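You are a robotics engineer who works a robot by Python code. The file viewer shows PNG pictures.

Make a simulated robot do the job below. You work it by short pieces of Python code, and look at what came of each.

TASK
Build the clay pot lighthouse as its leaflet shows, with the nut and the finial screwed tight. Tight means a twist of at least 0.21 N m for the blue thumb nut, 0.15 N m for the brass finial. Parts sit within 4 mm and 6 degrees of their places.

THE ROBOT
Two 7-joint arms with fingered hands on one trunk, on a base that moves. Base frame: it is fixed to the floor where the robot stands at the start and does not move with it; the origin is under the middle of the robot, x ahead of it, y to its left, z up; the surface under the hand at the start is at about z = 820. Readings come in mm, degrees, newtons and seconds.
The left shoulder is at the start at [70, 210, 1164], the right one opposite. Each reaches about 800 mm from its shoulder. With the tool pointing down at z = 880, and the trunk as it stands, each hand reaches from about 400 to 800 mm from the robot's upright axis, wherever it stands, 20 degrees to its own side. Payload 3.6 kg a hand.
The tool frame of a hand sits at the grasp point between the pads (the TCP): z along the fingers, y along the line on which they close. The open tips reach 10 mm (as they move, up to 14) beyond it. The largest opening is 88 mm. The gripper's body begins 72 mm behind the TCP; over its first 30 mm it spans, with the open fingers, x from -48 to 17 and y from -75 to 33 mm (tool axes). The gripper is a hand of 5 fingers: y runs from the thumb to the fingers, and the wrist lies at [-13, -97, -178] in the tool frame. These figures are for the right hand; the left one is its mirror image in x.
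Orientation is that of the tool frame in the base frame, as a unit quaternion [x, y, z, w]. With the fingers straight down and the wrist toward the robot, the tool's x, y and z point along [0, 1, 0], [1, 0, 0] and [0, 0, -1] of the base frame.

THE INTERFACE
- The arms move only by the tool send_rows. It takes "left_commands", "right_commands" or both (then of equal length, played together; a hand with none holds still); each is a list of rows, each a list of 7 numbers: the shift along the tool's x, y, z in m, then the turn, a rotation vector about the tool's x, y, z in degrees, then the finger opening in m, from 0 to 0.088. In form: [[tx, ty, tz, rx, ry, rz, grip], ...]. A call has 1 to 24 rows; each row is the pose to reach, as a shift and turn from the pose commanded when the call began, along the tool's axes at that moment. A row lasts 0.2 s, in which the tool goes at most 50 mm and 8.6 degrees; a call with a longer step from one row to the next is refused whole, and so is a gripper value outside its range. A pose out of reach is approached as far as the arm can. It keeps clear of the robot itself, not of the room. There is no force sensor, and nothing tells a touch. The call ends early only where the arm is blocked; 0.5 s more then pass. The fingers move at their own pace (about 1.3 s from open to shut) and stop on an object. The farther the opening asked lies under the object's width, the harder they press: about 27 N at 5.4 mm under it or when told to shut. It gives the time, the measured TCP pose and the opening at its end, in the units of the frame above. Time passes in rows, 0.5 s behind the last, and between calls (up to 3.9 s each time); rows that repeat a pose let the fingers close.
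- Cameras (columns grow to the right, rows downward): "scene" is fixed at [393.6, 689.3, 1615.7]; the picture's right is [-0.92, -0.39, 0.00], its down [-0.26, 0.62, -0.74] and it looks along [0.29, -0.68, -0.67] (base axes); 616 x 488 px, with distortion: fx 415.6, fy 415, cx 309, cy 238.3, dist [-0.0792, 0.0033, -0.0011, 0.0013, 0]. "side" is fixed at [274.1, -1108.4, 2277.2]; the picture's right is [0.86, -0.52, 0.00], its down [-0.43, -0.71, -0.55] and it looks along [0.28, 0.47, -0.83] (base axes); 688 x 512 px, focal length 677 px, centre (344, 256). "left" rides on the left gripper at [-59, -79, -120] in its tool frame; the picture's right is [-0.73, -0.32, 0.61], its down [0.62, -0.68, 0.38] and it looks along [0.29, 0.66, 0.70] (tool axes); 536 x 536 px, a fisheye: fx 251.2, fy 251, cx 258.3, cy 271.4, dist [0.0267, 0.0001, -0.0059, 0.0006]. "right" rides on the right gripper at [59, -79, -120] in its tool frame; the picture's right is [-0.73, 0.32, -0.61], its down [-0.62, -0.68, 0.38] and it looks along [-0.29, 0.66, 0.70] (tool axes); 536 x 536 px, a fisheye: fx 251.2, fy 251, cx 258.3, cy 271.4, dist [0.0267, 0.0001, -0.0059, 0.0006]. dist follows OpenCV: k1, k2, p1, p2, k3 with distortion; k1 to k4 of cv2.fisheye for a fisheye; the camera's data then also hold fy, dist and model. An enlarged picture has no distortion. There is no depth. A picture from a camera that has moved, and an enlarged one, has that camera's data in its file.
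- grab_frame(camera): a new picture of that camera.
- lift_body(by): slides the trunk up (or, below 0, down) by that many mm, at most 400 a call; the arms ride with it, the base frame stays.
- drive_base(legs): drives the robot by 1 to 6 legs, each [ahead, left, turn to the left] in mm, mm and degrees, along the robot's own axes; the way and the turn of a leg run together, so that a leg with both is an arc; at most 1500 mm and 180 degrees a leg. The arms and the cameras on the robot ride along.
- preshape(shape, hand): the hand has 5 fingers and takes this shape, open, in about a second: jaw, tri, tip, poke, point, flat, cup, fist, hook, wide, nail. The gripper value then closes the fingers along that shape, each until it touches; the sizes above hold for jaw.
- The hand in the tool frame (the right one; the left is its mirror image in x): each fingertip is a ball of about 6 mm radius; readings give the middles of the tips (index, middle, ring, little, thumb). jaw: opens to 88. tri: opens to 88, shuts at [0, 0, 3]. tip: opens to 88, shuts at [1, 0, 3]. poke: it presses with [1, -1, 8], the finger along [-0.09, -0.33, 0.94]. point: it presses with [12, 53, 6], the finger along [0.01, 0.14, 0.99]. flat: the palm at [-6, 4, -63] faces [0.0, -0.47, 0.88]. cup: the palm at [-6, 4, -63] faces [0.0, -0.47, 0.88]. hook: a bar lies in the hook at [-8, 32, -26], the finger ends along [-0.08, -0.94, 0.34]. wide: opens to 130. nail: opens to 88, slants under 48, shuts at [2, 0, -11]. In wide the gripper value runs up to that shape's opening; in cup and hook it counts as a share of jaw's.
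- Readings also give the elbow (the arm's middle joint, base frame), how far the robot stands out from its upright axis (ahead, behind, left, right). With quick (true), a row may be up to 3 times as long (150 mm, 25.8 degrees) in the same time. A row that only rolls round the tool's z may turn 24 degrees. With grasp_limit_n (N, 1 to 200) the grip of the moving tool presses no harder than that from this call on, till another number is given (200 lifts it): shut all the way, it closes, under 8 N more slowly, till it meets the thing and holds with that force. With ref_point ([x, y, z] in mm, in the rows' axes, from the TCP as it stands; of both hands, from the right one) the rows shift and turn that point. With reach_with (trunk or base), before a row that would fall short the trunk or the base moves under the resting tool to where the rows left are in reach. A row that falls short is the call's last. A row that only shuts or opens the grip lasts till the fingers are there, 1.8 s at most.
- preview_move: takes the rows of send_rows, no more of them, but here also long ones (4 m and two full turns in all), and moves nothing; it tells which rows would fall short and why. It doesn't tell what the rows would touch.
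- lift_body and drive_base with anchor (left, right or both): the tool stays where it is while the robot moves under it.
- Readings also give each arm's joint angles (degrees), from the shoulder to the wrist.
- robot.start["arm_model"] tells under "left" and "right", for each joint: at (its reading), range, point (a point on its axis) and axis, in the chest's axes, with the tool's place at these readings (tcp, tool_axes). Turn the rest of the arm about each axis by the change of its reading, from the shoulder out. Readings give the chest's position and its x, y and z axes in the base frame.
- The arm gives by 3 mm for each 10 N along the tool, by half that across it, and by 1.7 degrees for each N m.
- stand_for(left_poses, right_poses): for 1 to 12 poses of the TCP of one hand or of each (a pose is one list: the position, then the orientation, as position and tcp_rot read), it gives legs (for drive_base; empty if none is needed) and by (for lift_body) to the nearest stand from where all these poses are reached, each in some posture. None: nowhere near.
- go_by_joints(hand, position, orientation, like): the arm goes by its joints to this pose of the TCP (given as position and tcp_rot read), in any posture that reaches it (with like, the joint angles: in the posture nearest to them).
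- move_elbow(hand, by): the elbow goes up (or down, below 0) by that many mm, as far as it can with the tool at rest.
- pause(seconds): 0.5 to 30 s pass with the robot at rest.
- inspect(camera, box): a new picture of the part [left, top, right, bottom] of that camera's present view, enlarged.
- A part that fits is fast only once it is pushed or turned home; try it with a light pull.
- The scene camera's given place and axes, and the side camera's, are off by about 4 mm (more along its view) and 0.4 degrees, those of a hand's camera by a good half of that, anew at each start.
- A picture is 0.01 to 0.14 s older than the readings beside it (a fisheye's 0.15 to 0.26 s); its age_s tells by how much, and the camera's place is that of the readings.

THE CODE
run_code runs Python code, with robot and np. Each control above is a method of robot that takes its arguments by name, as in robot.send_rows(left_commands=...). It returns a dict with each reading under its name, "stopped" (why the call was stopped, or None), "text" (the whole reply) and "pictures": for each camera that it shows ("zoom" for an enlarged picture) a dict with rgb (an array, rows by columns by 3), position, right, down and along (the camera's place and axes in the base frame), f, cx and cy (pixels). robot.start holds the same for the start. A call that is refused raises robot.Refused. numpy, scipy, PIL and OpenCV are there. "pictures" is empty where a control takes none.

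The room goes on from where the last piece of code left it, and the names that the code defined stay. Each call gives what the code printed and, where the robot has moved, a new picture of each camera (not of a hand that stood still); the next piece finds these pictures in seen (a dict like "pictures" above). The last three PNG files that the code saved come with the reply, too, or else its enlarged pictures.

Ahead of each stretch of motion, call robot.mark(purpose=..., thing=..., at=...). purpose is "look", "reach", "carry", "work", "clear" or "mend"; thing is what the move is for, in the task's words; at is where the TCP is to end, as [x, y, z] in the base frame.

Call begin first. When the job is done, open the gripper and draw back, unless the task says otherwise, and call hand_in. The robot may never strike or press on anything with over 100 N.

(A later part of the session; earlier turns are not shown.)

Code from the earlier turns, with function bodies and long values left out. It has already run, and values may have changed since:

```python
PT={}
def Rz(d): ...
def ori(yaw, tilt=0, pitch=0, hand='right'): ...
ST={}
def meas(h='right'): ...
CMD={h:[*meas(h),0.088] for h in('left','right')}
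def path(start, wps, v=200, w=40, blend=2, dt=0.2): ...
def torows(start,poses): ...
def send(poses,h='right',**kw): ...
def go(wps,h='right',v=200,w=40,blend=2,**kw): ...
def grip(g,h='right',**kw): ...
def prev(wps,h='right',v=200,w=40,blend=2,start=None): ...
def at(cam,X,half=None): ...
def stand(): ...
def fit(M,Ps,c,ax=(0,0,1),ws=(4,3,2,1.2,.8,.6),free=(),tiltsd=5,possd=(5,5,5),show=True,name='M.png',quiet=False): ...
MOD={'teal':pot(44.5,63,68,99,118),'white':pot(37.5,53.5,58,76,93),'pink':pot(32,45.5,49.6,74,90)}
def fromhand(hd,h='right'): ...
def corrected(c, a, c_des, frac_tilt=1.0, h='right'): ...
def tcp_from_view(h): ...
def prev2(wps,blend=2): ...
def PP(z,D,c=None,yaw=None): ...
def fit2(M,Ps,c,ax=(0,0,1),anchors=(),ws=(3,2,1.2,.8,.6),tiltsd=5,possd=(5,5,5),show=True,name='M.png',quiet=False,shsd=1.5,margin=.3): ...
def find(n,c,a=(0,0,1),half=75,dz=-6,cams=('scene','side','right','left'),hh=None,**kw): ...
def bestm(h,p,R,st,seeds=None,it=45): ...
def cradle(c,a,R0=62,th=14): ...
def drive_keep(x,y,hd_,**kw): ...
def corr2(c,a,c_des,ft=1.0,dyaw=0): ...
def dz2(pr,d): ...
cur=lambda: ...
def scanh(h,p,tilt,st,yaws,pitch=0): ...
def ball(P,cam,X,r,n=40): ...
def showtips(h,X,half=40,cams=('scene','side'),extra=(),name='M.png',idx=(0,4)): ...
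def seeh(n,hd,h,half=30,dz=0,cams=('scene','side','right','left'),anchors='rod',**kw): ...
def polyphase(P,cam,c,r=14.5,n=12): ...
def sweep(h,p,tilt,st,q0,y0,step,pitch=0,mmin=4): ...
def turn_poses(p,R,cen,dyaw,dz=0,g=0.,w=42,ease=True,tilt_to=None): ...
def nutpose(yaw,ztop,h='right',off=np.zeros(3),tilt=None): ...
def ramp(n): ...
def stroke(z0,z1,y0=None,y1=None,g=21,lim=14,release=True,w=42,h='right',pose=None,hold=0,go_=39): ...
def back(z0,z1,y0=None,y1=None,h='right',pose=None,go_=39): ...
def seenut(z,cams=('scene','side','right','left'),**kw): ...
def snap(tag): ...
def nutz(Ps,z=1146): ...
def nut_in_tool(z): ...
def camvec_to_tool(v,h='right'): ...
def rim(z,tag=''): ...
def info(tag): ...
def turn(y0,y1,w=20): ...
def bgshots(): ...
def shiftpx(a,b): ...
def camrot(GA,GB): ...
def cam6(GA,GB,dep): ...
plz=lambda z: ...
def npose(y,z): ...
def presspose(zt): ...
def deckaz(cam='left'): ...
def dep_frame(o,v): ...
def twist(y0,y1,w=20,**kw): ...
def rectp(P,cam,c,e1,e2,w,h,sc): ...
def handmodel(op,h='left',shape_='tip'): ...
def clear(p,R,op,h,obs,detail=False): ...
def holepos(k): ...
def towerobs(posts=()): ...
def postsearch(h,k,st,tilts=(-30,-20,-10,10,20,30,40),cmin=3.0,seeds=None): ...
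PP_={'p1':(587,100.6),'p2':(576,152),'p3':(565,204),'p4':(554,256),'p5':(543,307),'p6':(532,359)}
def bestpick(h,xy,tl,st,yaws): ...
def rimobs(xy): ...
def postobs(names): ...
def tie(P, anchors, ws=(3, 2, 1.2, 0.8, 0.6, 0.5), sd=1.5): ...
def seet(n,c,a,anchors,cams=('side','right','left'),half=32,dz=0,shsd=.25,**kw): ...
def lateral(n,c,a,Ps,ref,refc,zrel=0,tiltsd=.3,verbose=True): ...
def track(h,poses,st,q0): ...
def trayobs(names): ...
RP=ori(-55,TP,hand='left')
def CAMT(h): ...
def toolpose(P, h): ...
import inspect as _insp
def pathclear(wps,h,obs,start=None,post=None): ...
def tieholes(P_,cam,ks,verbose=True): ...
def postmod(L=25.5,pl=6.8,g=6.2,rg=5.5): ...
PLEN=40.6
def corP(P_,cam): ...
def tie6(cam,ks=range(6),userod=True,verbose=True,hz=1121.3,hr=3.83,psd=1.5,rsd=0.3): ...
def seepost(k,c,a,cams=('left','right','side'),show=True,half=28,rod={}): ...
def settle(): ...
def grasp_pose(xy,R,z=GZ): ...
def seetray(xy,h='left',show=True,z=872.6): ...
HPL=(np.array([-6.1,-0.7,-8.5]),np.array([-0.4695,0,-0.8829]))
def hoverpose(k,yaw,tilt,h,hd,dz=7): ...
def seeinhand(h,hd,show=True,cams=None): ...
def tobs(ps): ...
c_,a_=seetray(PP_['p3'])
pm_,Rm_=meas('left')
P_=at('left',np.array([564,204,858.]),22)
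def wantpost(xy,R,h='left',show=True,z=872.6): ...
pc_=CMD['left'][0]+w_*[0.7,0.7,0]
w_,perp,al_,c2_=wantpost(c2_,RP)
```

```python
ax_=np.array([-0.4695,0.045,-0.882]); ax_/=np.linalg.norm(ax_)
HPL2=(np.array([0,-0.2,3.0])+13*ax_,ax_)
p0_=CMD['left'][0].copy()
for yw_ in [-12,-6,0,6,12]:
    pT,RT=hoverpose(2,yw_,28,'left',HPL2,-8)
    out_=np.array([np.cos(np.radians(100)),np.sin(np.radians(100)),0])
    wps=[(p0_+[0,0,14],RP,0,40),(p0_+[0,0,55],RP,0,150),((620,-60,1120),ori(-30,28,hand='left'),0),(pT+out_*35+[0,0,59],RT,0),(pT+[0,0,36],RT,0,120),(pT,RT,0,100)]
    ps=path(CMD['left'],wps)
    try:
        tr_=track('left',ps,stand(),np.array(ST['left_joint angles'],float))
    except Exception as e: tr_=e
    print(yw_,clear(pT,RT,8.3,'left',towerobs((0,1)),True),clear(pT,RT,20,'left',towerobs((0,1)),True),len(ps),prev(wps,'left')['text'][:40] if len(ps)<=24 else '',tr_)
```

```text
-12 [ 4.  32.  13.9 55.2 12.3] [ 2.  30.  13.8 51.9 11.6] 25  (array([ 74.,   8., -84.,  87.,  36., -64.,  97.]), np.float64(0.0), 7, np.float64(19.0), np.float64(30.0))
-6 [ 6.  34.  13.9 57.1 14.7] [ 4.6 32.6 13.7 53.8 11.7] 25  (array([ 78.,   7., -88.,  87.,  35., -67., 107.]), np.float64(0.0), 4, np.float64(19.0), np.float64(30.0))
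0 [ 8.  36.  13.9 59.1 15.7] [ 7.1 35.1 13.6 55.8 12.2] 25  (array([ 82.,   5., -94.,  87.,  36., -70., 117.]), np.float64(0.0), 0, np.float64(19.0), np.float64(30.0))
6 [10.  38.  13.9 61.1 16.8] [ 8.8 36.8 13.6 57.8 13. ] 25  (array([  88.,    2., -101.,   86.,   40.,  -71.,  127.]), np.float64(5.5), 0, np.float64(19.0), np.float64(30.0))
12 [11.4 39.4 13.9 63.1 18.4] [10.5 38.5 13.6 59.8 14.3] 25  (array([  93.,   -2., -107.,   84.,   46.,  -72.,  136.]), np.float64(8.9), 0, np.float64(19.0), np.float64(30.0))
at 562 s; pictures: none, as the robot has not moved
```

```python
pT,RT=hoverpose(2,-7,28,'left',HPL2,6)
pT=pT+[-0.6,1.5,1.0]
wps=[(p0_+[0,0,14],RP,0,40),(p0_+[0,0,55],RP,0,170),((620,-60,1120),ori(-32,28,hand='left'),0,220),(pT+out_*35+[0,0,45],RT,0),(pT+[0,0,22],RT,0,120),(pT,RT,0,50)]
print(pathclear(wps,'left',towerobs((0,1))))
t_=prev(wps,'left')['text']; assert t_.startswith('every')
robot.mark(purpose='carry',thing='white post 3 to its hole in the deck',at=[float(x) for x in pT+[0,0,-14]])
go(wps,'left'); settle()
c_,a_=fromhand(HPL2,'left')
c_p,a_p,tip=seepost(2,c_,a_,rod={'left':False,'right':False})
```

```text
(24, array([ 8.6, 36.6, 29.1, 63.5, 24.6]))
24 rows; every row is in reach
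left fingertips at the last pose, as now bent (base frame): [[669.0, -367.0, 1154.0], [661.0, -336.0, 1194.0], [659.0, -320.0, 1192.0], [660.0, -310.0, 1192.0], [650.0, -363.0, 1155.0]]
left t 567.8 pos [ 661.3 -363.9 1156.2] err [-0.5 -2.5 -2.4] rot err [ 0.13 -0.01  0.04] open 4.8 q [80.3, 7.9, -89.1, 89.3, 37.2, -67.1, 107.6] chest z 1363.8 stopped None
  left x [-0.36  0.06  1.55 -0.09 -0.13  0.03] [(3, 0.0), (4, 0.02), (5, 0.02)]
  right x [ 1.99  0.09 -0.42  0.07  0.01  0.09] [(2, 0.01), (3, 0.01), (4, 0.01), (5, 0.02)]
  side x [ 0.12  2.12 -0.62 -0.05 -0.02 -0.03] [(2, 0.07), (3, 0.07), (4, 0.04), (5, 0.05), ('rod', 0.21)]
fit [ 662.49 -365.53 1168.18] axis tilt [-1.37 -1.08] inl [('none', 111, 127), ('none', 147, 157), ('none', 123, 166)]
tip-hole [ 1.31 -0.5   6.3 ]
at 568 s; pictures: scene, left, side, M.png
```

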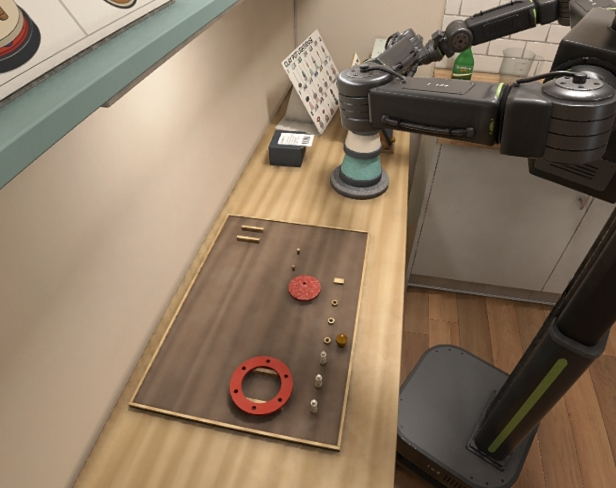

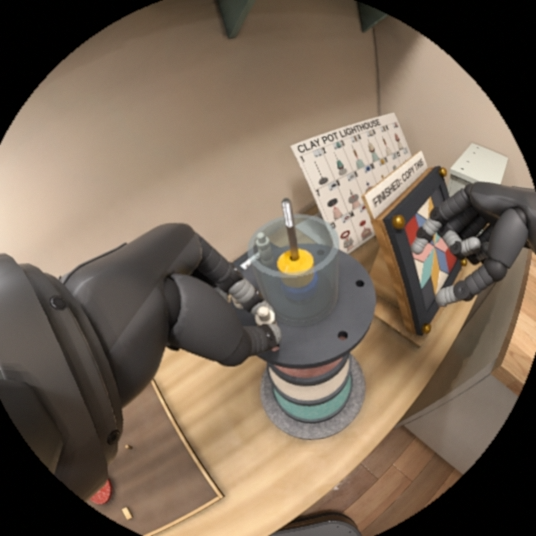

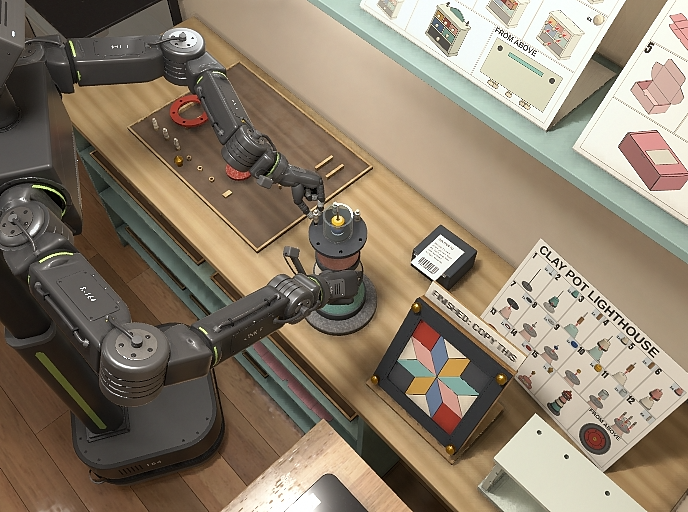

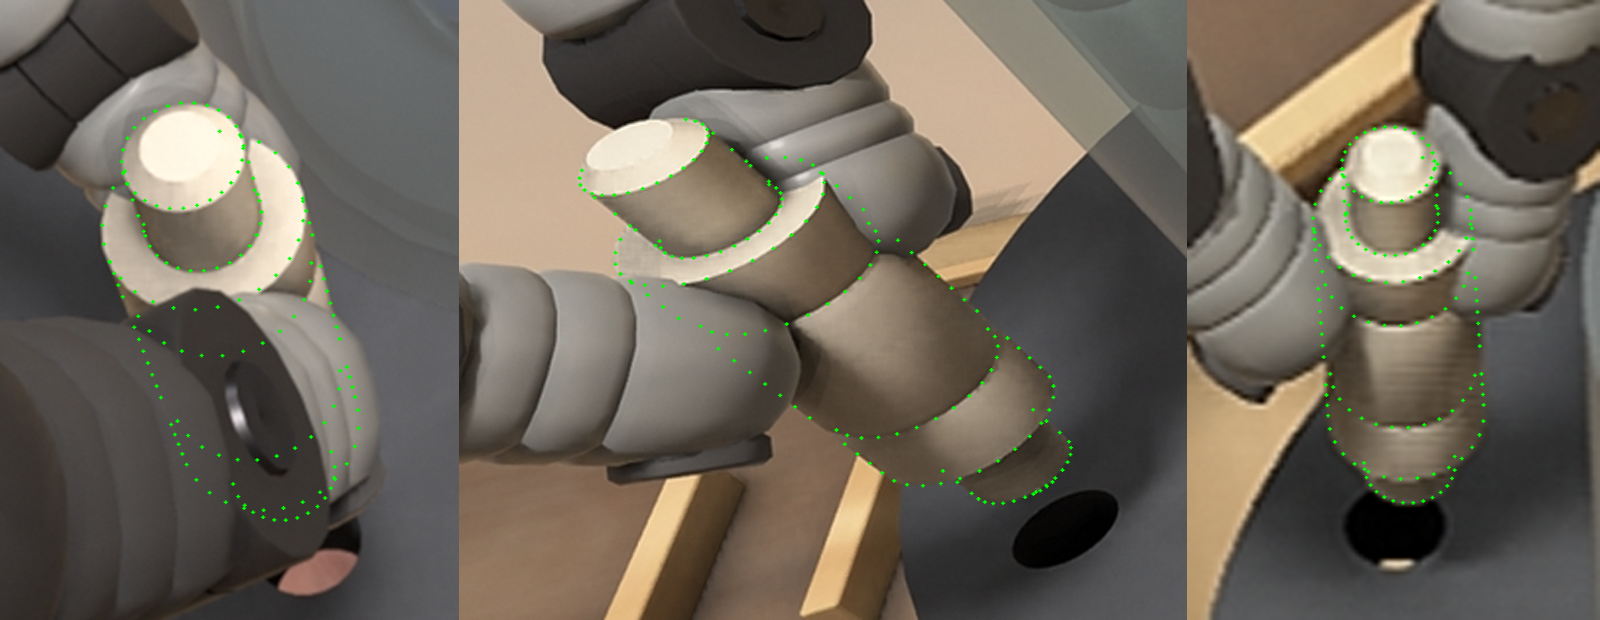

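```python
def insert(k,h,tip,a_p,fr=0.0,cams=('left','right','side'),rod={'left':False,'right':False},tol=1.0):
    pa,Ra=corrected(tip,a_p,holepos(k)+[0,0,2.0],fr,h)
    go([(pa,Ra,0,12)],h,w=8); settle()
    c_p,a_p,tip=seepost(k,holepos(k)+[0,0,2+PLEN],a_p*(1-fr)+np.array([0,0,1.])*fr,cams=cams,rod=rod)
    if np.linalg.norm((tip-holepos(k))[:2])>tol or a_p[2]<np.cos(np.radians(3)): 
        print('NOT INSERTED'); return c_p,a_p,tip
    pa,Ra=corrected(tip,a_p,holepos(k)+[0,0,0.5],0,h)
    pb,Rb=corrected(tip,a_p,holepos(k)+[0,0,-8.3],0,h)
    go([(pa,Ra,0,8),(pb,Rb,0,10)],h,w=8); settle()
    return seepost(k,holepos(k)+[0,0,-7.9+PLEN],np.array([0,0,1.]),cams=cams,rod=rod)
c_p,a_p,tip=insert(2,'left',tip,a_p)
```

```text
left t 569.2 pos [ 661.1 -362.  1152.8] err [ 0.6 -1.1 -1.5] rot err [ 0.13 -0.01  0.04] open 4.7 q [79.8, 8.1, -89.3, 89.7, 36.6, -67.1, 107.9] chest z 1363.8 stopped None
  left x [-0.42 -0.16  0.55 -0.04 -0.04  0.01] [(3, 0.0), (4, 0.01), (5, 0.01)]
  right x [ 2.01  0.05 -0.42  0.05  0.    0.08] [(2, 0.0), (3, 0.01), (4, 0.01), (5, 0.02)]
  side x [ 0.01  1.09 -0.48 -0.02 -0.01 -0.02] [(3, 0.09), (4, 0.02), (5, 0.06), ('rod', 0.2)]
fit [ 662.67 -365.75 1164.88] axis tilt [ 3.61 -1.37] inl [('none', 124, 137), ('none', 155, 156), ('none', 128, 168)]
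tip-hole [-2.04 -0.51  3.07]
NOT INSERTED
at 570 s; pictures: scene, left, side, M.png
```

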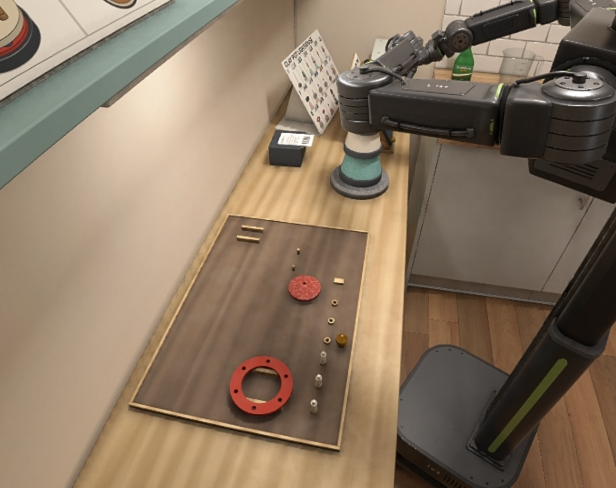

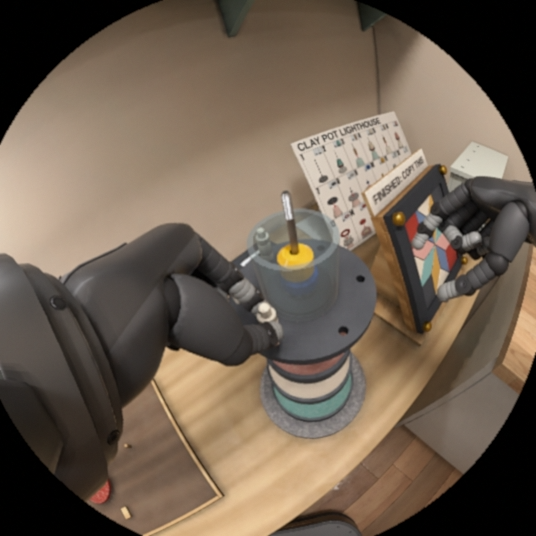

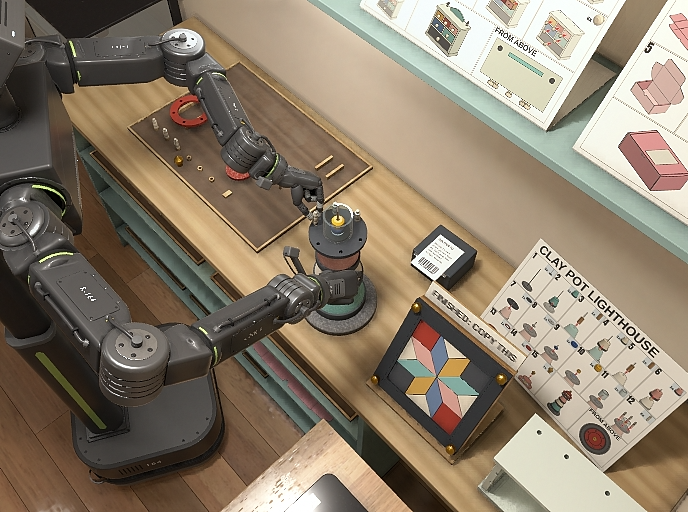

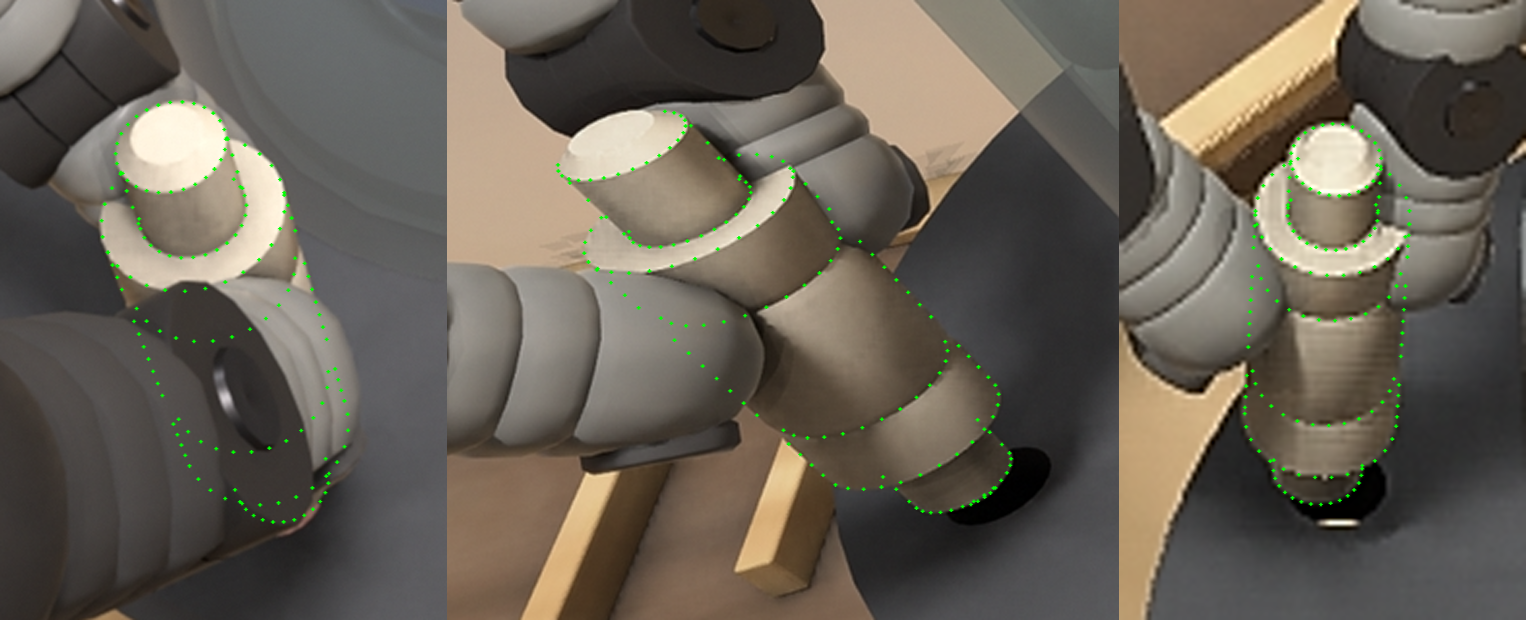

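```python
c_p,a_p,tip=insert(2,'left',tip,a_p,fr=0.5)
```

```text
left t 570.7 pos [ 661.7 -362.7 1151.9] err [ 0.1 -2.7 -1.2] rot err [ 0.37 -0.    0.08] open 4.1 q [79.4, 8.5, -89.8, 90.5, 34.0, -66.9, 109.1] chest z 1363.8 stopped None
  left x [-1.    0.2   1.49 -0.05 -0.06  0.03] [(3, 0.01), (4, 0.03), (5, 0.03)]
  right x [ 1.99  0.03 -0.36  0.05  0.01  0.09] [(2, 0.01), (3, 0.02), (4, 0.01), (5, 0.02)]
  side x [ 0.    1.08 -0.6  -0.01 -0.02 -0.02] [(3, 0.09), (4, 0.02), (5, 0.06), ('rod', 0.18)]
fit [ 661.83 -363.99 1163.16] axis tilt [-2.34 -0.69] inl [('none', 115, 130), ('none', 143, 156), ('none', 126, 169)]
tip-hole [1.34 0.76 1.29]
NOT INSERTED
at 571 s; pictures: scene, side, M.png
```

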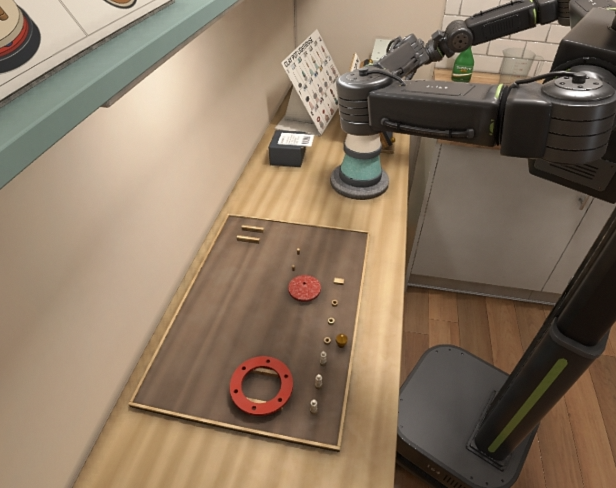

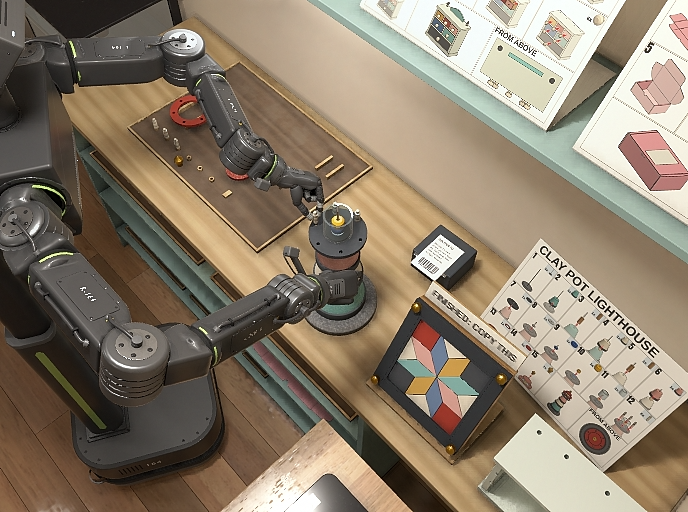

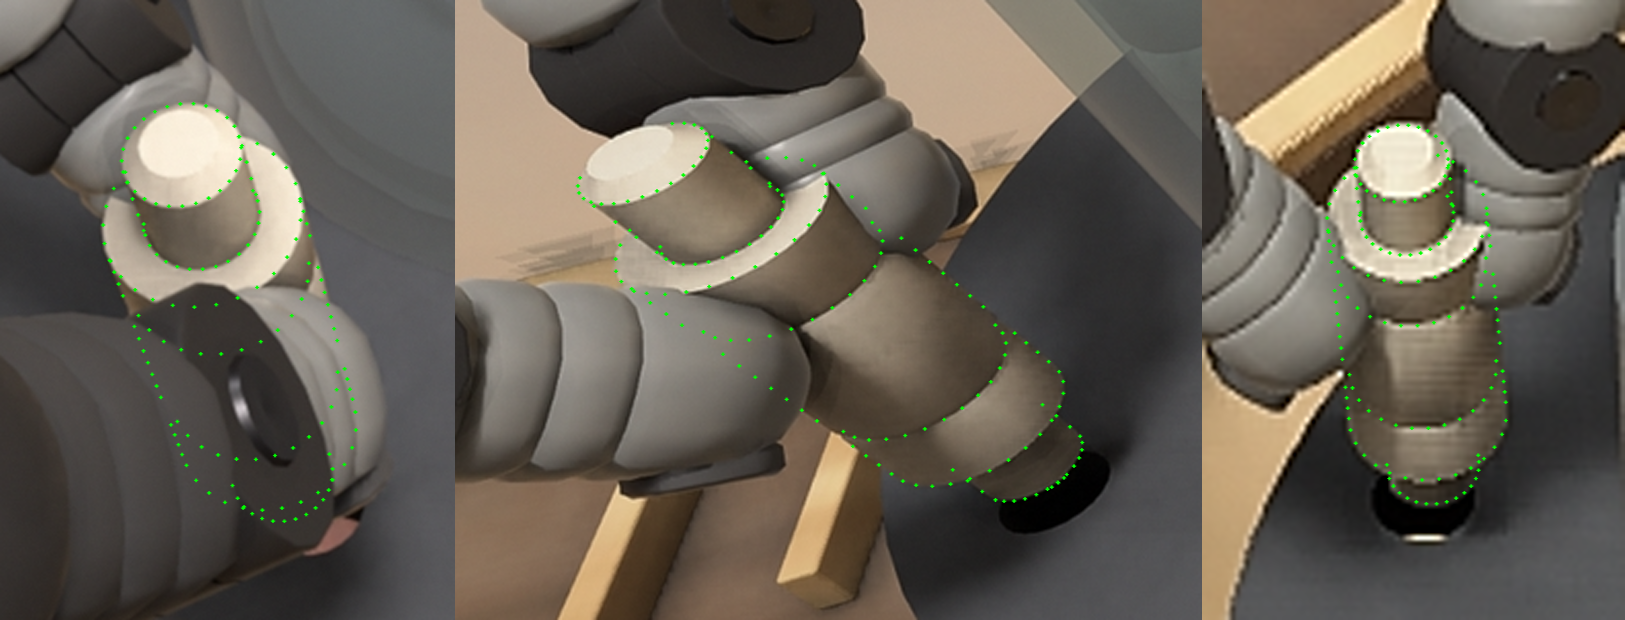

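```python
p0_,R0_=CMD['left'][0].copy(),CMD['left'][1].copy()
go([(p0_+[-0.4,-0.6,-0.8],R0_,0,5),(p0_+[-0.4,-0.6,-4.5],R0_,0,6)],'left'); settle()
c_p,a_p,tip=seepost(2,holepos(2)+[0,0,-3+PLEN],np.array([0,0,1.]),rod={'left':False,'right':False})
if (tip-holepos(2))[2]<-1.8 and np.linalg.norm((tip-holepos(2))[:2])<1.0:
    go([(CMD['left'][0]+[0,0,-8.3-(tip-holepos(2))[2]],R0_,0,10)],'left'); settle()
    c_p,a_p,tip=seepost(2,holepos(2)+[0,0,-7.9+PLEN],np.array([0,0,1.]),rod={'left':False,'right':False})
```

```text
left t 573.1 pos [ 660.5 -362.6 1146. ] err [-0.7 -2.  -2.6] rot err [ 0.37 -0.    0.08] open 5.3 q [78.8, 8.4, -90.1, 90.4, 33.3, -66.7, 109.4] chest z 1363.8 stopped None
  left x [ 0.28 -0.31  0.66 -0.04 -0.1   0.02] [(3, 0.01), (4, 0.01), (5, 0.01)]
  right x [ 2.18 -0.02 -0.42  0.02 -0.    0.13] [(3, 0.01), (4, 0.02), (5, 0.03)]
  side x [ 0.04  1.11 -0.6  -0.04 -0.07  0.06] [(3, 0.08), (4, 0.03), (5, 0.08), ('rod', 0.23)]
fit [ 662.98 -363.65 1158.55] axis tilt [ 0.89 -0.04] inl [('none', 124, 138), ('none', 151, 156), ('none', 124, 165)]
tip-hole [ 0.2   0.65 -3.35]
left t 575.0 pos [ 662.  -362.4 1143.3] err [ 0.8 -1.8 -0.4] rot err [ 0.11  0.05 -0.12] open 4.6 q [78.4, 8.3, -90.2, 90.0, 32.8, -66.3, 109.4] chest z 1363.8 stopped None
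  left x [-1.1   1.02  1.03 -0.02 -0.02  0.16] [(3, 0.01), (4, 0.02), (5, 0.02)]
  right x [ 2.29 -0.08 -0.42  0.01 -0.01  0.18] [(3, 0.01), (4, 0.03), (5, 0.03)]
  side x [ 0.09  1.05 -0.67 -0.05 -0.08  0.08] [(3, 0.07), (4, 0.03), (5, 0.08), ('rod', 0.2)]
fit [ 662.6  -362.64 1154.27] axis tilt [0.16 2.85] inl [('none', 121, 138), ('none', 131, 139), ('none', 127, 168)]
tip-hole [ 0.34 -0.39 -7.58]
at 576 s; pictures: scene, left, side, M.png
```

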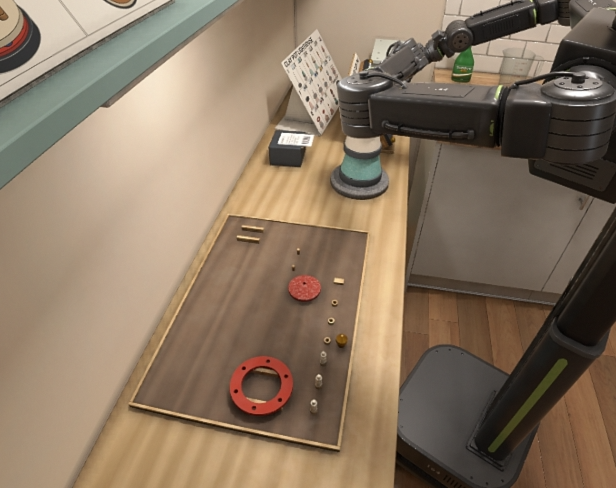

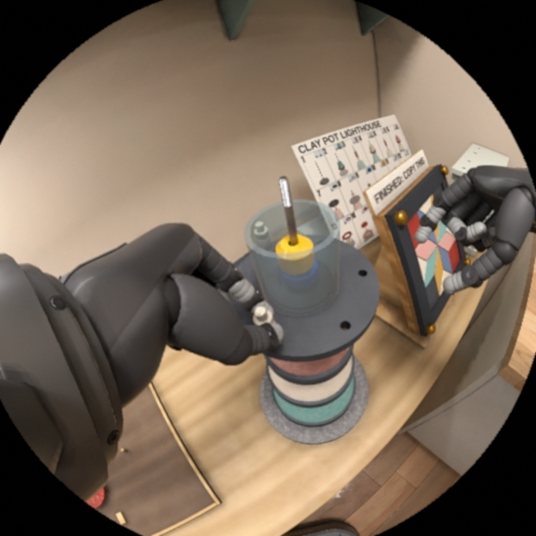

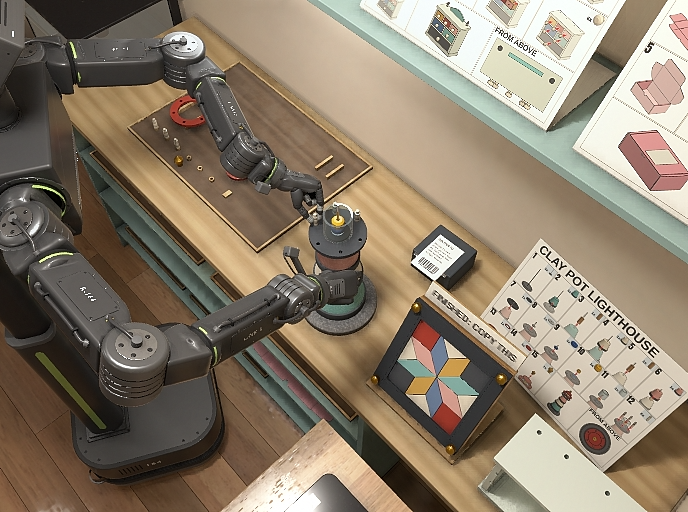

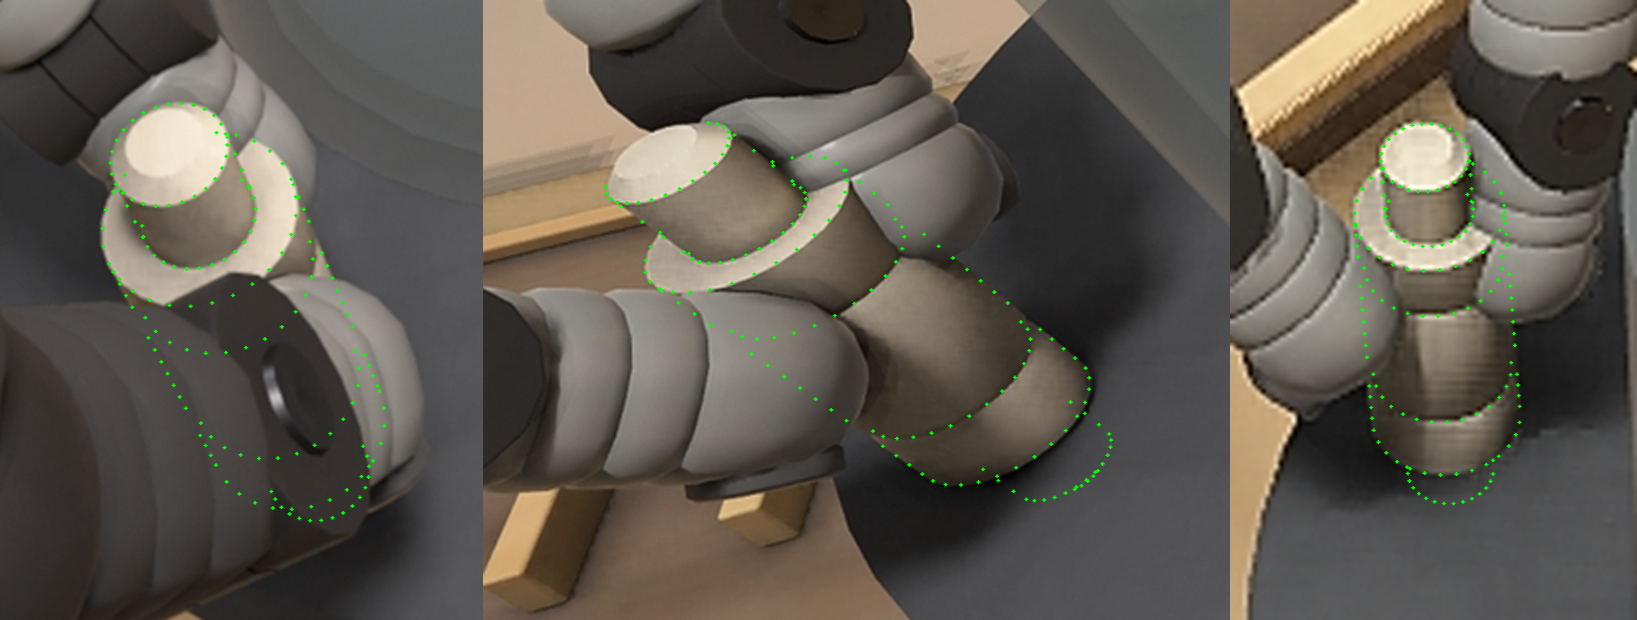

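```python
robot.mark(purpose='clear',thing='white post 3',at=[float(x) for x in CMD['left'][0]+[-20,60,60]])
grip(19,'left'); settle()
c_p,a_p,tip=seepost(2,holepos(2)+[0,0,-7.9+PLEN],np.array([0,0,1.]),rod={'left':False,'right':False})
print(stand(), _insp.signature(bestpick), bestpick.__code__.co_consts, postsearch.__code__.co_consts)
print(bestm('right',np.array([554,256,862.]),ori(25,30),(130,85,6,1290)))
```

```text
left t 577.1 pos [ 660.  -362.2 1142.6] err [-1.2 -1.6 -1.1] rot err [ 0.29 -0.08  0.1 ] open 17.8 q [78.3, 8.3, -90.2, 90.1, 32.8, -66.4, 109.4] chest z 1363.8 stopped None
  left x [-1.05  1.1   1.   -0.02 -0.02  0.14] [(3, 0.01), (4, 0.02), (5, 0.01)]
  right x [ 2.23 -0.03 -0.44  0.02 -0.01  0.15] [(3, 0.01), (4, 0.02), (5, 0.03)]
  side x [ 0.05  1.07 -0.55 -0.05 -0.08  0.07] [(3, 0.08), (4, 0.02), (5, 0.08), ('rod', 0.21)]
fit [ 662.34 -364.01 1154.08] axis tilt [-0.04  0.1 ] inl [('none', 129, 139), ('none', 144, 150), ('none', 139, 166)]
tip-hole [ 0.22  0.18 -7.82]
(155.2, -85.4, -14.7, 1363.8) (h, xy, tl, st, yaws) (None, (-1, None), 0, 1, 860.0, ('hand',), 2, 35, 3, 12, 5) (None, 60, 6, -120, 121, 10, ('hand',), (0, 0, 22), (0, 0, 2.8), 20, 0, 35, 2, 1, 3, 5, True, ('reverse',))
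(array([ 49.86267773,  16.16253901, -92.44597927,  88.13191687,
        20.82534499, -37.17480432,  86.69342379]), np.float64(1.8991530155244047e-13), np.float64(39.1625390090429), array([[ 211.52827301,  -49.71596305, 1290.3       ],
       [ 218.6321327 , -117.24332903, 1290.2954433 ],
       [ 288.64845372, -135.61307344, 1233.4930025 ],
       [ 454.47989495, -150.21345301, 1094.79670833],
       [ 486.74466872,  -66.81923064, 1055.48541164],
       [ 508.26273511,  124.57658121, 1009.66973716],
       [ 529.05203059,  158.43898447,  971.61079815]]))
at 578 s; pictures: scene, left, side, M.png
```

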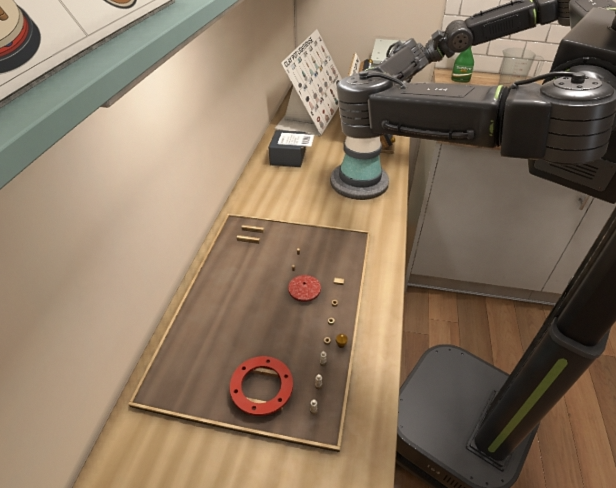

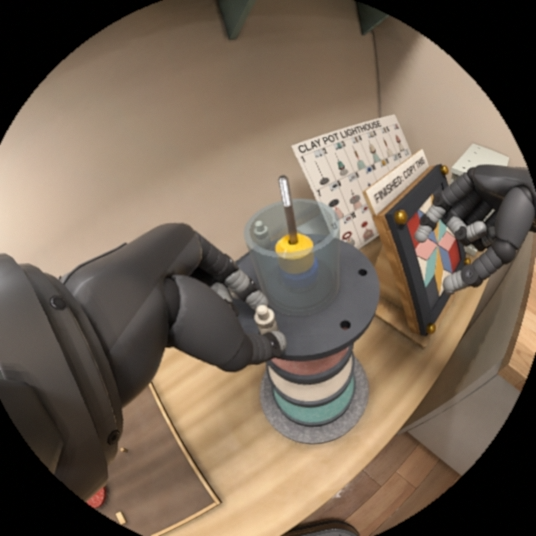

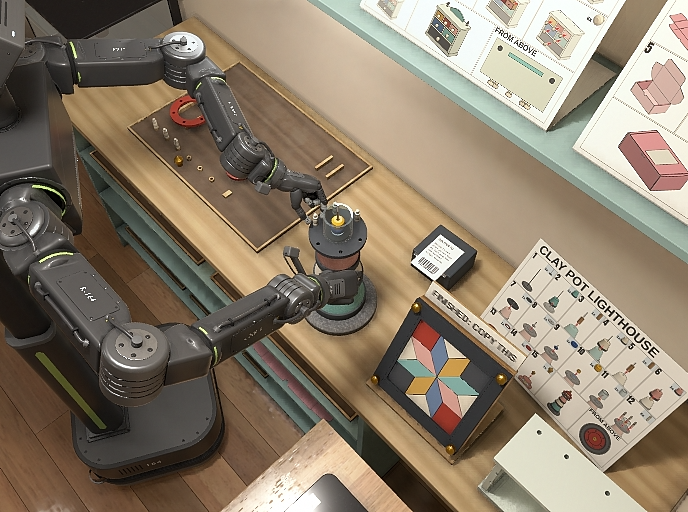

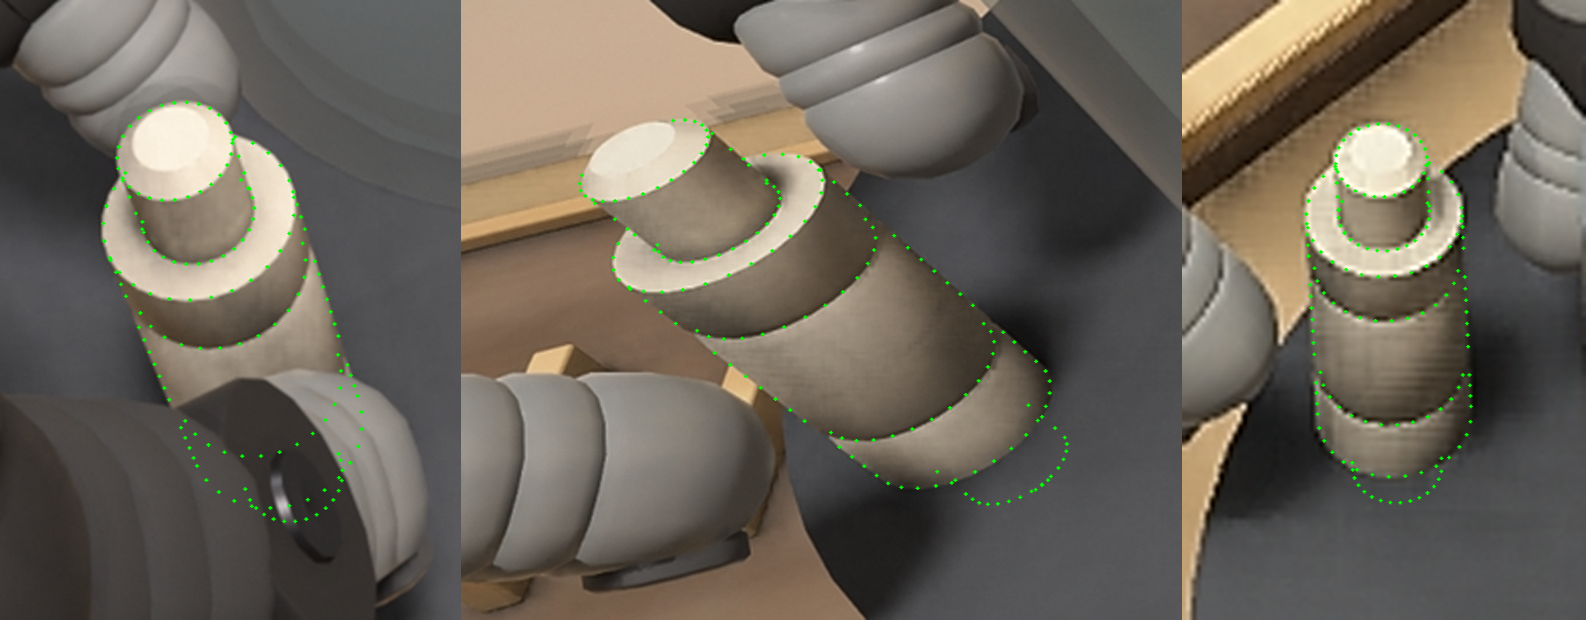

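```python
S3=(130,85,6,1290)
def hpR(tilt):
    ax=np.array([np.sin(np.radians(tilt)),0,-np.cos(np.radians(tilt))])
    return (np.array([0,-0.7,3.0])+13*ax,ax)
print(ori(0,30).T@np.array([0,0,1.]),hpR(30))
fin=[(534.7,198.2,12.5,830,853),(534.7,198.2,6,830,864),(669.4,89.8,39,830,857),(644.5,358.3,62,830,852),(550,250,400,800,830)]
for tl_ in [28,34]:
  for pn,others in [('p4',['p5','p6']),('p5',['p6']),('p6',[])]:
    for yw_ in [0,15,30,45]:
        R=ori(yw_,tl_); pg=grasp_pose(PP_[pn],R)
        q,e_,m_,J=bestm('right',pg,R,S3)
        print(tl_,pn,yw_,'err %.1f marg %.0f'%(e_,m_),q.round(),clear(pg,R,25,'right',fin+tobs(others),True))
```

```text
[ 0.5        0.        -0.8660254] (array([ 6.5       , -0.7       , -8.25833025]), array([ 0.5      ,  0.       , -0.8660254]))
28 p4 0 err 0.0 marg 21 [ 18.   4. -58.  91.  -9. -60.  80.] [ 26.   18.  100.5  56.6  24.1  39.5  91. ]
28 p4 15 err 0.0 marg 33 [ 48.  15. -93.  91.  11. -48. 100.] [30.2 25.8 96.5 50.8 24.1 43.3 94.8]
28 p4 30 err 0.0 marg 39 [ 53.  16. -95.  87.  27. -35.  80.] [27.7 28.8 98.2 46.5 24.1 38.4 89.7]
28 p4 45 err 0.0 marg 36 [  64.   13. -107.   80.   56.  -20.   56.] [24.3 24.7 95.6 44.1 24.1 33.4 83.6]
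28 p5 0 err 0.0 marg 20 [ 22.  -3. -64.  83. -12. -61.  87.] [ 51.4  50.1 143.3  27.9  24.1  40.5]
28 p5 15 err 0.0 marg 28 [ 45.   5. -89.  83.  10. -50.  96.] [ 54.   52.3 141.2  24.6  24.1  44.2]
28 p5 30 err 0.0 marg 30 [ 52.   7. -94.  80.  26. -37.  81.] [ 61.   55.  140.9  23.2  24.1  39.3]
28 p5 45 err 0.0 marg 28 [  61.    5. -104.   73.   55.  -23.   55.] [ 66.   56.9 132.   23.8  24.1  34.3]
28 p6 0 err 0.0 marg 15 [ 41.  -8. -89.  72.  -0. -62. 111.] [ 88.4  87.4 190.9  22.3  24.1]
28 p6 15 err 0.0 marg 18 [ 47.  -5. -92.  73.  10. -50.  99.] [ 86.8  83.6 190.2  22.5  24.1]
28 p6 30 err 0.0 marg 20 [ 50.  -3. -93.  70.  26. -37.  79.] [ 84.3  79.4 184.4  24.7  24.1]
28 p6 45 err 0.0 marg 19 [ 57.  -4. -99.  63.  55. -26.  50.] [ 84.2  79.2 170.8  24.2  24.1]
34 p4 0 err 0.0 marg 28 [ 16.   6. -57.  92.  -8. -53.  82.] [20.7 13.1 94.1 57.3 24.  39.7 91.2]
34 p4 15 err 0.0 marg 40 [ 46.  17. -91.  90.   9. -41. 102.] [25.7 22.7 89.2 51.4 24.  43.4 94.8]
34 p4 30 err 0.0 marg 40 [ 53.  17. -96.  85.  29. -27.  82.] [26.7 26.7 89.8 46.8 24.  38.5 89.8]
34 p4 45 err 0.0 marg 35 [ 36.  12. -65.  77.  61. -41.  16.] [23.7 23.6 84.8 44.  24.  33.5 84.6]
34 p5 0 err 0.0 marg 24 [ 34.   4. -81.  84.  -6. -57. 108.] [ 46.1  40.8 137.2  28.3  24.   40.7]
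34 p5 15 err 0.0 marg 31 [ 46.   8. -91.  83.   8. -43. 103.] [ 49.7  42.7 134.4  24.7  24.   44.3]
34 p5 30 err 0.0 marg 31 [ 52.   8. -95.  79.  28. -29.  83.] [ 55.   46.2 131.6  23.   24.   39.4]
34 p5 45 err 0.0 marg 27 [ 38.   4. -69.  71.  57. -39.  21.] [ 58.7  49.9 119.5  23.3  24.   34.4]
34 p6 0 err 0.0 marg 17 [ 38.  -6. -86.  74.  -5. -57. 113.] [ 79.4  78.4 185.1  22.1  24. ]
34 p6 15 err 0.0 marg 21 [ 45.  -2. -90.  74.   8. -44. 102.] [ 76.   72.6 183.6  22.1  24. ]
34 p6 30 err 0.0 marg 22 [ 50.  -1. -94.  70.  28. -30.  82.] [ 73.3  68.1 171.7  22.9  24. ]
34 p6 45 err 0.0 marg 19 [ 41.  -4. -73.  61.  57. -35.  24.] [ 74.9  69.9 155.2  20.3  24. ]
at 578 s; pictures: none, as the robot has not moved
```

```python
for tl_ in [28,34]:
  for k,have,yws in [(5,(0,1,2),[-20,-10,0,10,20,30]),(4,(0,1,2,5),[-40,-25,-10,5]),(3,(0,1,2,4,5),[-75,-65,-55,-45,-35])]:
    for yw_ in yws:
        pT,RT=hoverpose(k,yw_,tl_,'right',hpR(tl_),-8)
        q,e_,m_,J=bestm('right',pT,RT,S3)
        q2,e2_,m2_,J2=bestm('right',pT+[0,0,70],RT,S3)
        print(tl_,k,yw_,'err %.1f marg %.0f / %.1f %.0f'%(e_,m_,e2_,m2_),q.round(),clear(pT,RT,20,'right',towerobs(have),True),'wrist',J[-1].round(),'elbow',J[3].round())
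```

```text
28 5 -20 err 0.0 marg 29 / 0.0 19 [ 86.  82. -84.  62. 112. -52.   8.] [-0.3 27.7 14.4 41.  70.3 73.2] wrist [ 636. -496. 1256.] elbow [ 322. -407. 1288.]
28 5 -10 err 0.0 marg 21 / 0.0 12 [ 83.  77. -79.  51. 119. -60.  -9.] [ 3.5 31.5 14.4 38.2 73.1 76.9] wrist [ 646. -510. 1256.] elbow [ 347. -397. 1284.]
28 5 0 err 0.0 marg 9 / 0.0 2 [ 84.  69. -77.  34. 123. -72. -25.] [ 6.3 34.3 14.4 35.3 76.  80.9] wrist [ 658. -522. 1256.] elbow [ 385. -377. 1284.]
Traceback (most recent call last):
  File "code206", line 5, in <module>
    q,e_,m_,J=bestm('right',pT,RT,S3)
    ^^^^^^^^^
TypeError: cannot unpack non-iterable NoneType object
at 578 s; pictures: none, as the robot has not moved
```

```python
def bm(h,p,R,st):
    r_=bestm(h,p,R,st)
    return (-1 if r_ is None else r_[2])
tl_=30
for st in [(130,85,6,1290),(140,60,4,1290),(145,40,2,1290),(140,60,4,1250),(145,60,6,1330),(150,60,10,1290),(140,60,0,1290)]:
    u_=0.977*st[0]+0.214*st[1]
    row=[]
    for pn in ['p4','p6']:
        row.append(max(bm('right',grasp_pose(PP_[pn],ori(y,tl_)),ori(y,tl_),st) for y in (20,30)))
    for k,yw_ in [(5,-3),(5,5),(4,-25),(3,-45),(3,-55)]:
        pT,RT=hoverpose(k,yw_,tl_,'right',hpR(tl_),-8)
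        row.append(min(bm('right',pT,RT,st),bm('right',pT+[0,-20,45],RT,st)))
    print(st,round(u_),np.round(row))
for k,have,yws in [(5,(0,1,2),[-10,-3,5]),(4,(0,1,2,5),[-40,-25,-10,5]),(3,(0,1,2,4,5),[-75,-65,-55,-45,-35]),(3,(0,1,2),[-55,-45])]:
    for yw_ in yws:
        pT,RT=hoverpose(k,yw_,tl_,'right',hpR(tl_),-8)
        print(k,yw_,clear(pT,RT,8,'right',towerobs(have),True),clear(pT,RT,19,'right',towerobs(have),True))
```

```text
(130, 85, 6, 1290) 145 [39. 21. -1. -1. 29. 31. 27.]
(140, 60, 4, 1290) 150 [33. 14.  9. -1. 32. 29. 23.]
(145, 40, 2, 1290) 150 [27.  7. 13.  5. 31. 26. 20.]
(140, 60, 4, 1250) 150 [35. 16.  5. -1. 24. 21. 17.]
(145, 60, 6, 1330) 155 [33. 13. 14.  4. 41. 32. 28.]
(150, 60, 10, 1290) 159 [40. 21. 10.  1. 35. 30. 26.]
(140, 60, 0, 1290) 150 [28.  9.  8. -1. 27. 26. 20.]
5 -10 [ 6.1 34.1 14.3 38.1 73.9 80.2] [ 4.  32.  14.3 38.2 73.2 77.6]
5 -3 [ 8.  36.  14.3 36.8 75.2 82.5] [ 5.8 33.8 14.3 36.2 75.2 80.4]
5 5 [ 9.4 37.4 14.3 35.3 76.6 84.9] [ 7.9 35.9 14.3 33.9 77.4 82.6]
4 -40 [12.1 40.1 14.3 74.8 87.5 66.9 30.1] [12.  40.  14.3 74.3 86.7 64.4 28.6]
4 -25 [14.8 42.8 14.3 70.9 90.2 71.3 25.1] [16.1 44.1 14.3 69.7 90.8 69.2 22.4]
4 -10 [13.1 41.1 14.3 65.8 88.4 73.9 20.1] [13.2 41.2 14.3 63.4 87.7 73.2 16.9]
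4 5 [10.3 38.3 14.3 60.8 84.2 76.6 15.4] [ 8.9 36.9 14.3 57.7 82.9 77.4 12.2]
3 -75 [14.  42.  14.3 89.3 73.  29.5 21.8 67.4] [14.6 42.6 14.3 89.2 71.9 27.3 18.7 65.4]
3 -65 [12.1 40.1 14.3 87.5 74.8 32.5 18.6 64.2] [11.7 39.7 14.3 86.3 74.6 30.2 15.1 61.4]
3 -55 [10.3 38.3 14.3 84.2 76.6 34.4 15.4 60.8] [ 8.9 36.9 14.3 82.9 77.4 32.9 12.2 57.7]
3 -45 [ 6.9 34.9 14.3 80.8 75.8 36.2 13.4 57. ] [ 5.8 33.8 14.3 78.6 75.7 35.7 10.1 54.1]
3 -35 [ 3.4 31.4 14.3 77.6 73.9 38.   9.6 53.2] [ 1.5 29.5 14.4 74.7 72.9 38.4  9.6 50.4]
3 -55 [10.3 38.3 14.3 84.2 76.6 34.4] [ 8.9 36.9 14.3 82.9 77.4 32.9]
3 -45 [ 6.9 34.9 14.3 80.8 75.8 36.2] [ 5.8 33.8 14.3 78.6 75.7 35.7]
at 578 s; pictures: none, as the robot has not moved
```

```python
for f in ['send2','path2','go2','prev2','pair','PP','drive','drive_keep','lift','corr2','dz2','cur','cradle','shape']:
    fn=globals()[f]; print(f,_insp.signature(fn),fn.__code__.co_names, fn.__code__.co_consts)
S3=(145,60,7,1332)
def s3tos2(p,st_from,st_to):
    v=Rz(-st_from[2])@np.array([p[0]-st_from[0],p[1]-st_from[1],0]); v=Rz(st_to[2])@v
    return np.array([st_to[0]+v[0],st_to[1]+v[1],p[2]-st_from[3]+st_to[3]])
st=stand()
print(s3tos2((590,510,1050),S3,st), s3tos2((570,-20,1150),S3,st))
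print({k:np.round(PT[k],1) for k in PT if k[0]=='r' and len(k)==2})
```

```text
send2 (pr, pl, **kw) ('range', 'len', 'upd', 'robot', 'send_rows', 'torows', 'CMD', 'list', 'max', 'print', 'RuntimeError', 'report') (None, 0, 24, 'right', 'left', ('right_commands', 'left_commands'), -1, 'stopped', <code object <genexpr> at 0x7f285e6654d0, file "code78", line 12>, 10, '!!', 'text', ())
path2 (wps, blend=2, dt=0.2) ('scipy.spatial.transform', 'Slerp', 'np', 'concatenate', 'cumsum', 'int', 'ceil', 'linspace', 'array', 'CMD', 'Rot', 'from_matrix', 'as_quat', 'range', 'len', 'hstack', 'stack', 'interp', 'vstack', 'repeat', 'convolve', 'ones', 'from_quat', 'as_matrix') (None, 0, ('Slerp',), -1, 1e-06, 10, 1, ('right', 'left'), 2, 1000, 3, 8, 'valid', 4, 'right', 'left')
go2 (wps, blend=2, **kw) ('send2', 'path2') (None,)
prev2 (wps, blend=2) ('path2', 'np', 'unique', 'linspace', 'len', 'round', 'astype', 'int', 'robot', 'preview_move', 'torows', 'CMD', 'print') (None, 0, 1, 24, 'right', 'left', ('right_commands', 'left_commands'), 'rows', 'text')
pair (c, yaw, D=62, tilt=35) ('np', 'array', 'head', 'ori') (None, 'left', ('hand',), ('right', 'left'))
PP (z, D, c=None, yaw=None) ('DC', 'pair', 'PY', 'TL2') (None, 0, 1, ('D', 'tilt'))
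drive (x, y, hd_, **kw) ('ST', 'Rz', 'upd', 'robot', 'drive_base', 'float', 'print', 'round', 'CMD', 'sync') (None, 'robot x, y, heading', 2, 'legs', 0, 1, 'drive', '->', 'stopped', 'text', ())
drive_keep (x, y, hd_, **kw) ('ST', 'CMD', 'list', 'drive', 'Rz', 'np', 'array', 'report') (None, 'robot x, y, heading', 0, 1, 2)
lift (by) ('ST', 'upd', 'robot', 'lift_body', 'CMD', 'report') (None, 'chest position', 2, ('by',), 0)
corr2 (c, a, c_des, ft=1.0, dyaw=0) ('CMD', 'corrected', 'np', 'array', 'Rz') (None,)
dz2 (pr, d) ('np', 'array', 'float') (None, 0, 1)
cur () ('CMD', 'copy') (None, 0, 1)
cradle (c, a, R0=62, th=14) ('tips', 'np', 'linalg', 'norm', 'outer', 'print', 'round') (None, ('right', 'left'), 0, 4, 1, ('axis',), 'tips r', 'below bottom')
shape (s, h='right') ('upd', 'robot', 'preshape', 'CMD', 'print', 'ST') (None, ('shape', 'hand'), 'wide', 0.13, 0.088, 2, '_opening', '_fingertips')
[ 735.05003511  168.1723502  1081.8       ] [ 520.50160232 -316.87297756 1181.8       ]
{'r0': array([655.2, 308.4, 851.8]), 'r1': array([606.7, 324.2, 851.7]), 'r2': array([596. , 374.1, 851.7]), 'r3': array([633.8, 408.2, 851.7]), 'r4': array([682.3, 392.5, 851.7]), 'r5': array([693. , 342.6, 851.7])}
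at 578 s; pictures: none, as the robot has not moved
```

```python
def both(wr,wl,**kw):
    pr=path(CMD['right'],wr) if wr else [tuple(CMD['right'])]
    pl=path(CMD['left'],wl) if wl else [tuple(CMD['left'])]
    n=max(len(pr),len(pl))
    return pr+[pr[-1]]*(n-len(pr)), pl+[pl[-1]]*(n-len(pl))
def prevrows(pr,pl):
    idx=np.unique(np.linspace(0,len(pr)-1,min(24,len(pr))).round().astype(int))
    r=robot.preview_move(right_commands=torows([pr[i] for i in idx],'right'),left_commands=torows([pl[i] for i in idx],'left'))
    return r['text']
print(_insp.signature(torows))
p0_,R0_=CMD['left'][0].copy(),CMD['left'][1].copy()
out_=np.array([np.cos(np.radians(85)),np.sin(np.radians(85)),0])
wl=[(p0_+out_*10+[0,0,22],R0_,19,70),(p0_+out_*45+[0,0,50],R0_,22,170),((700,-100,1170),ori(-12,32,hand='left'),30),((735,168,1085),ori(-10,38,hand='left'),38)]
p1_,R1_=CMD['right'][0].copy(),CMD['right'][1].copy()
wr=[(p1_+[-60,5,30],ori(-22,36),35,110),((530,-410,1185),ori(-10,32),28,110),((520,-317,1185),ori(2,30),25,110)]
pr,pl=both(wr,wl)
print(len(pr),np.array([clear(p,R,g*1000,'left',towerobs((0,1,2)),True) for p,R,g in pl]).min(0),np.array([clear(p,R,g*1000,'right',towerobs((0,1,2)),True) for p,R,g in pr]).min(0))
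print(min(np.linalg.norm(a[0]-b[0]) for a,b in zip(pr,pl)))
```

```text
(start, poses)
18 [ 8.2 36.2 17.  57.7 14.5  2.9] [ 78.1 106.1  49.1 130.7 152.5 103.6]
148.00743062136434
at 578 s; pictures: none, as the robot has not moved
```

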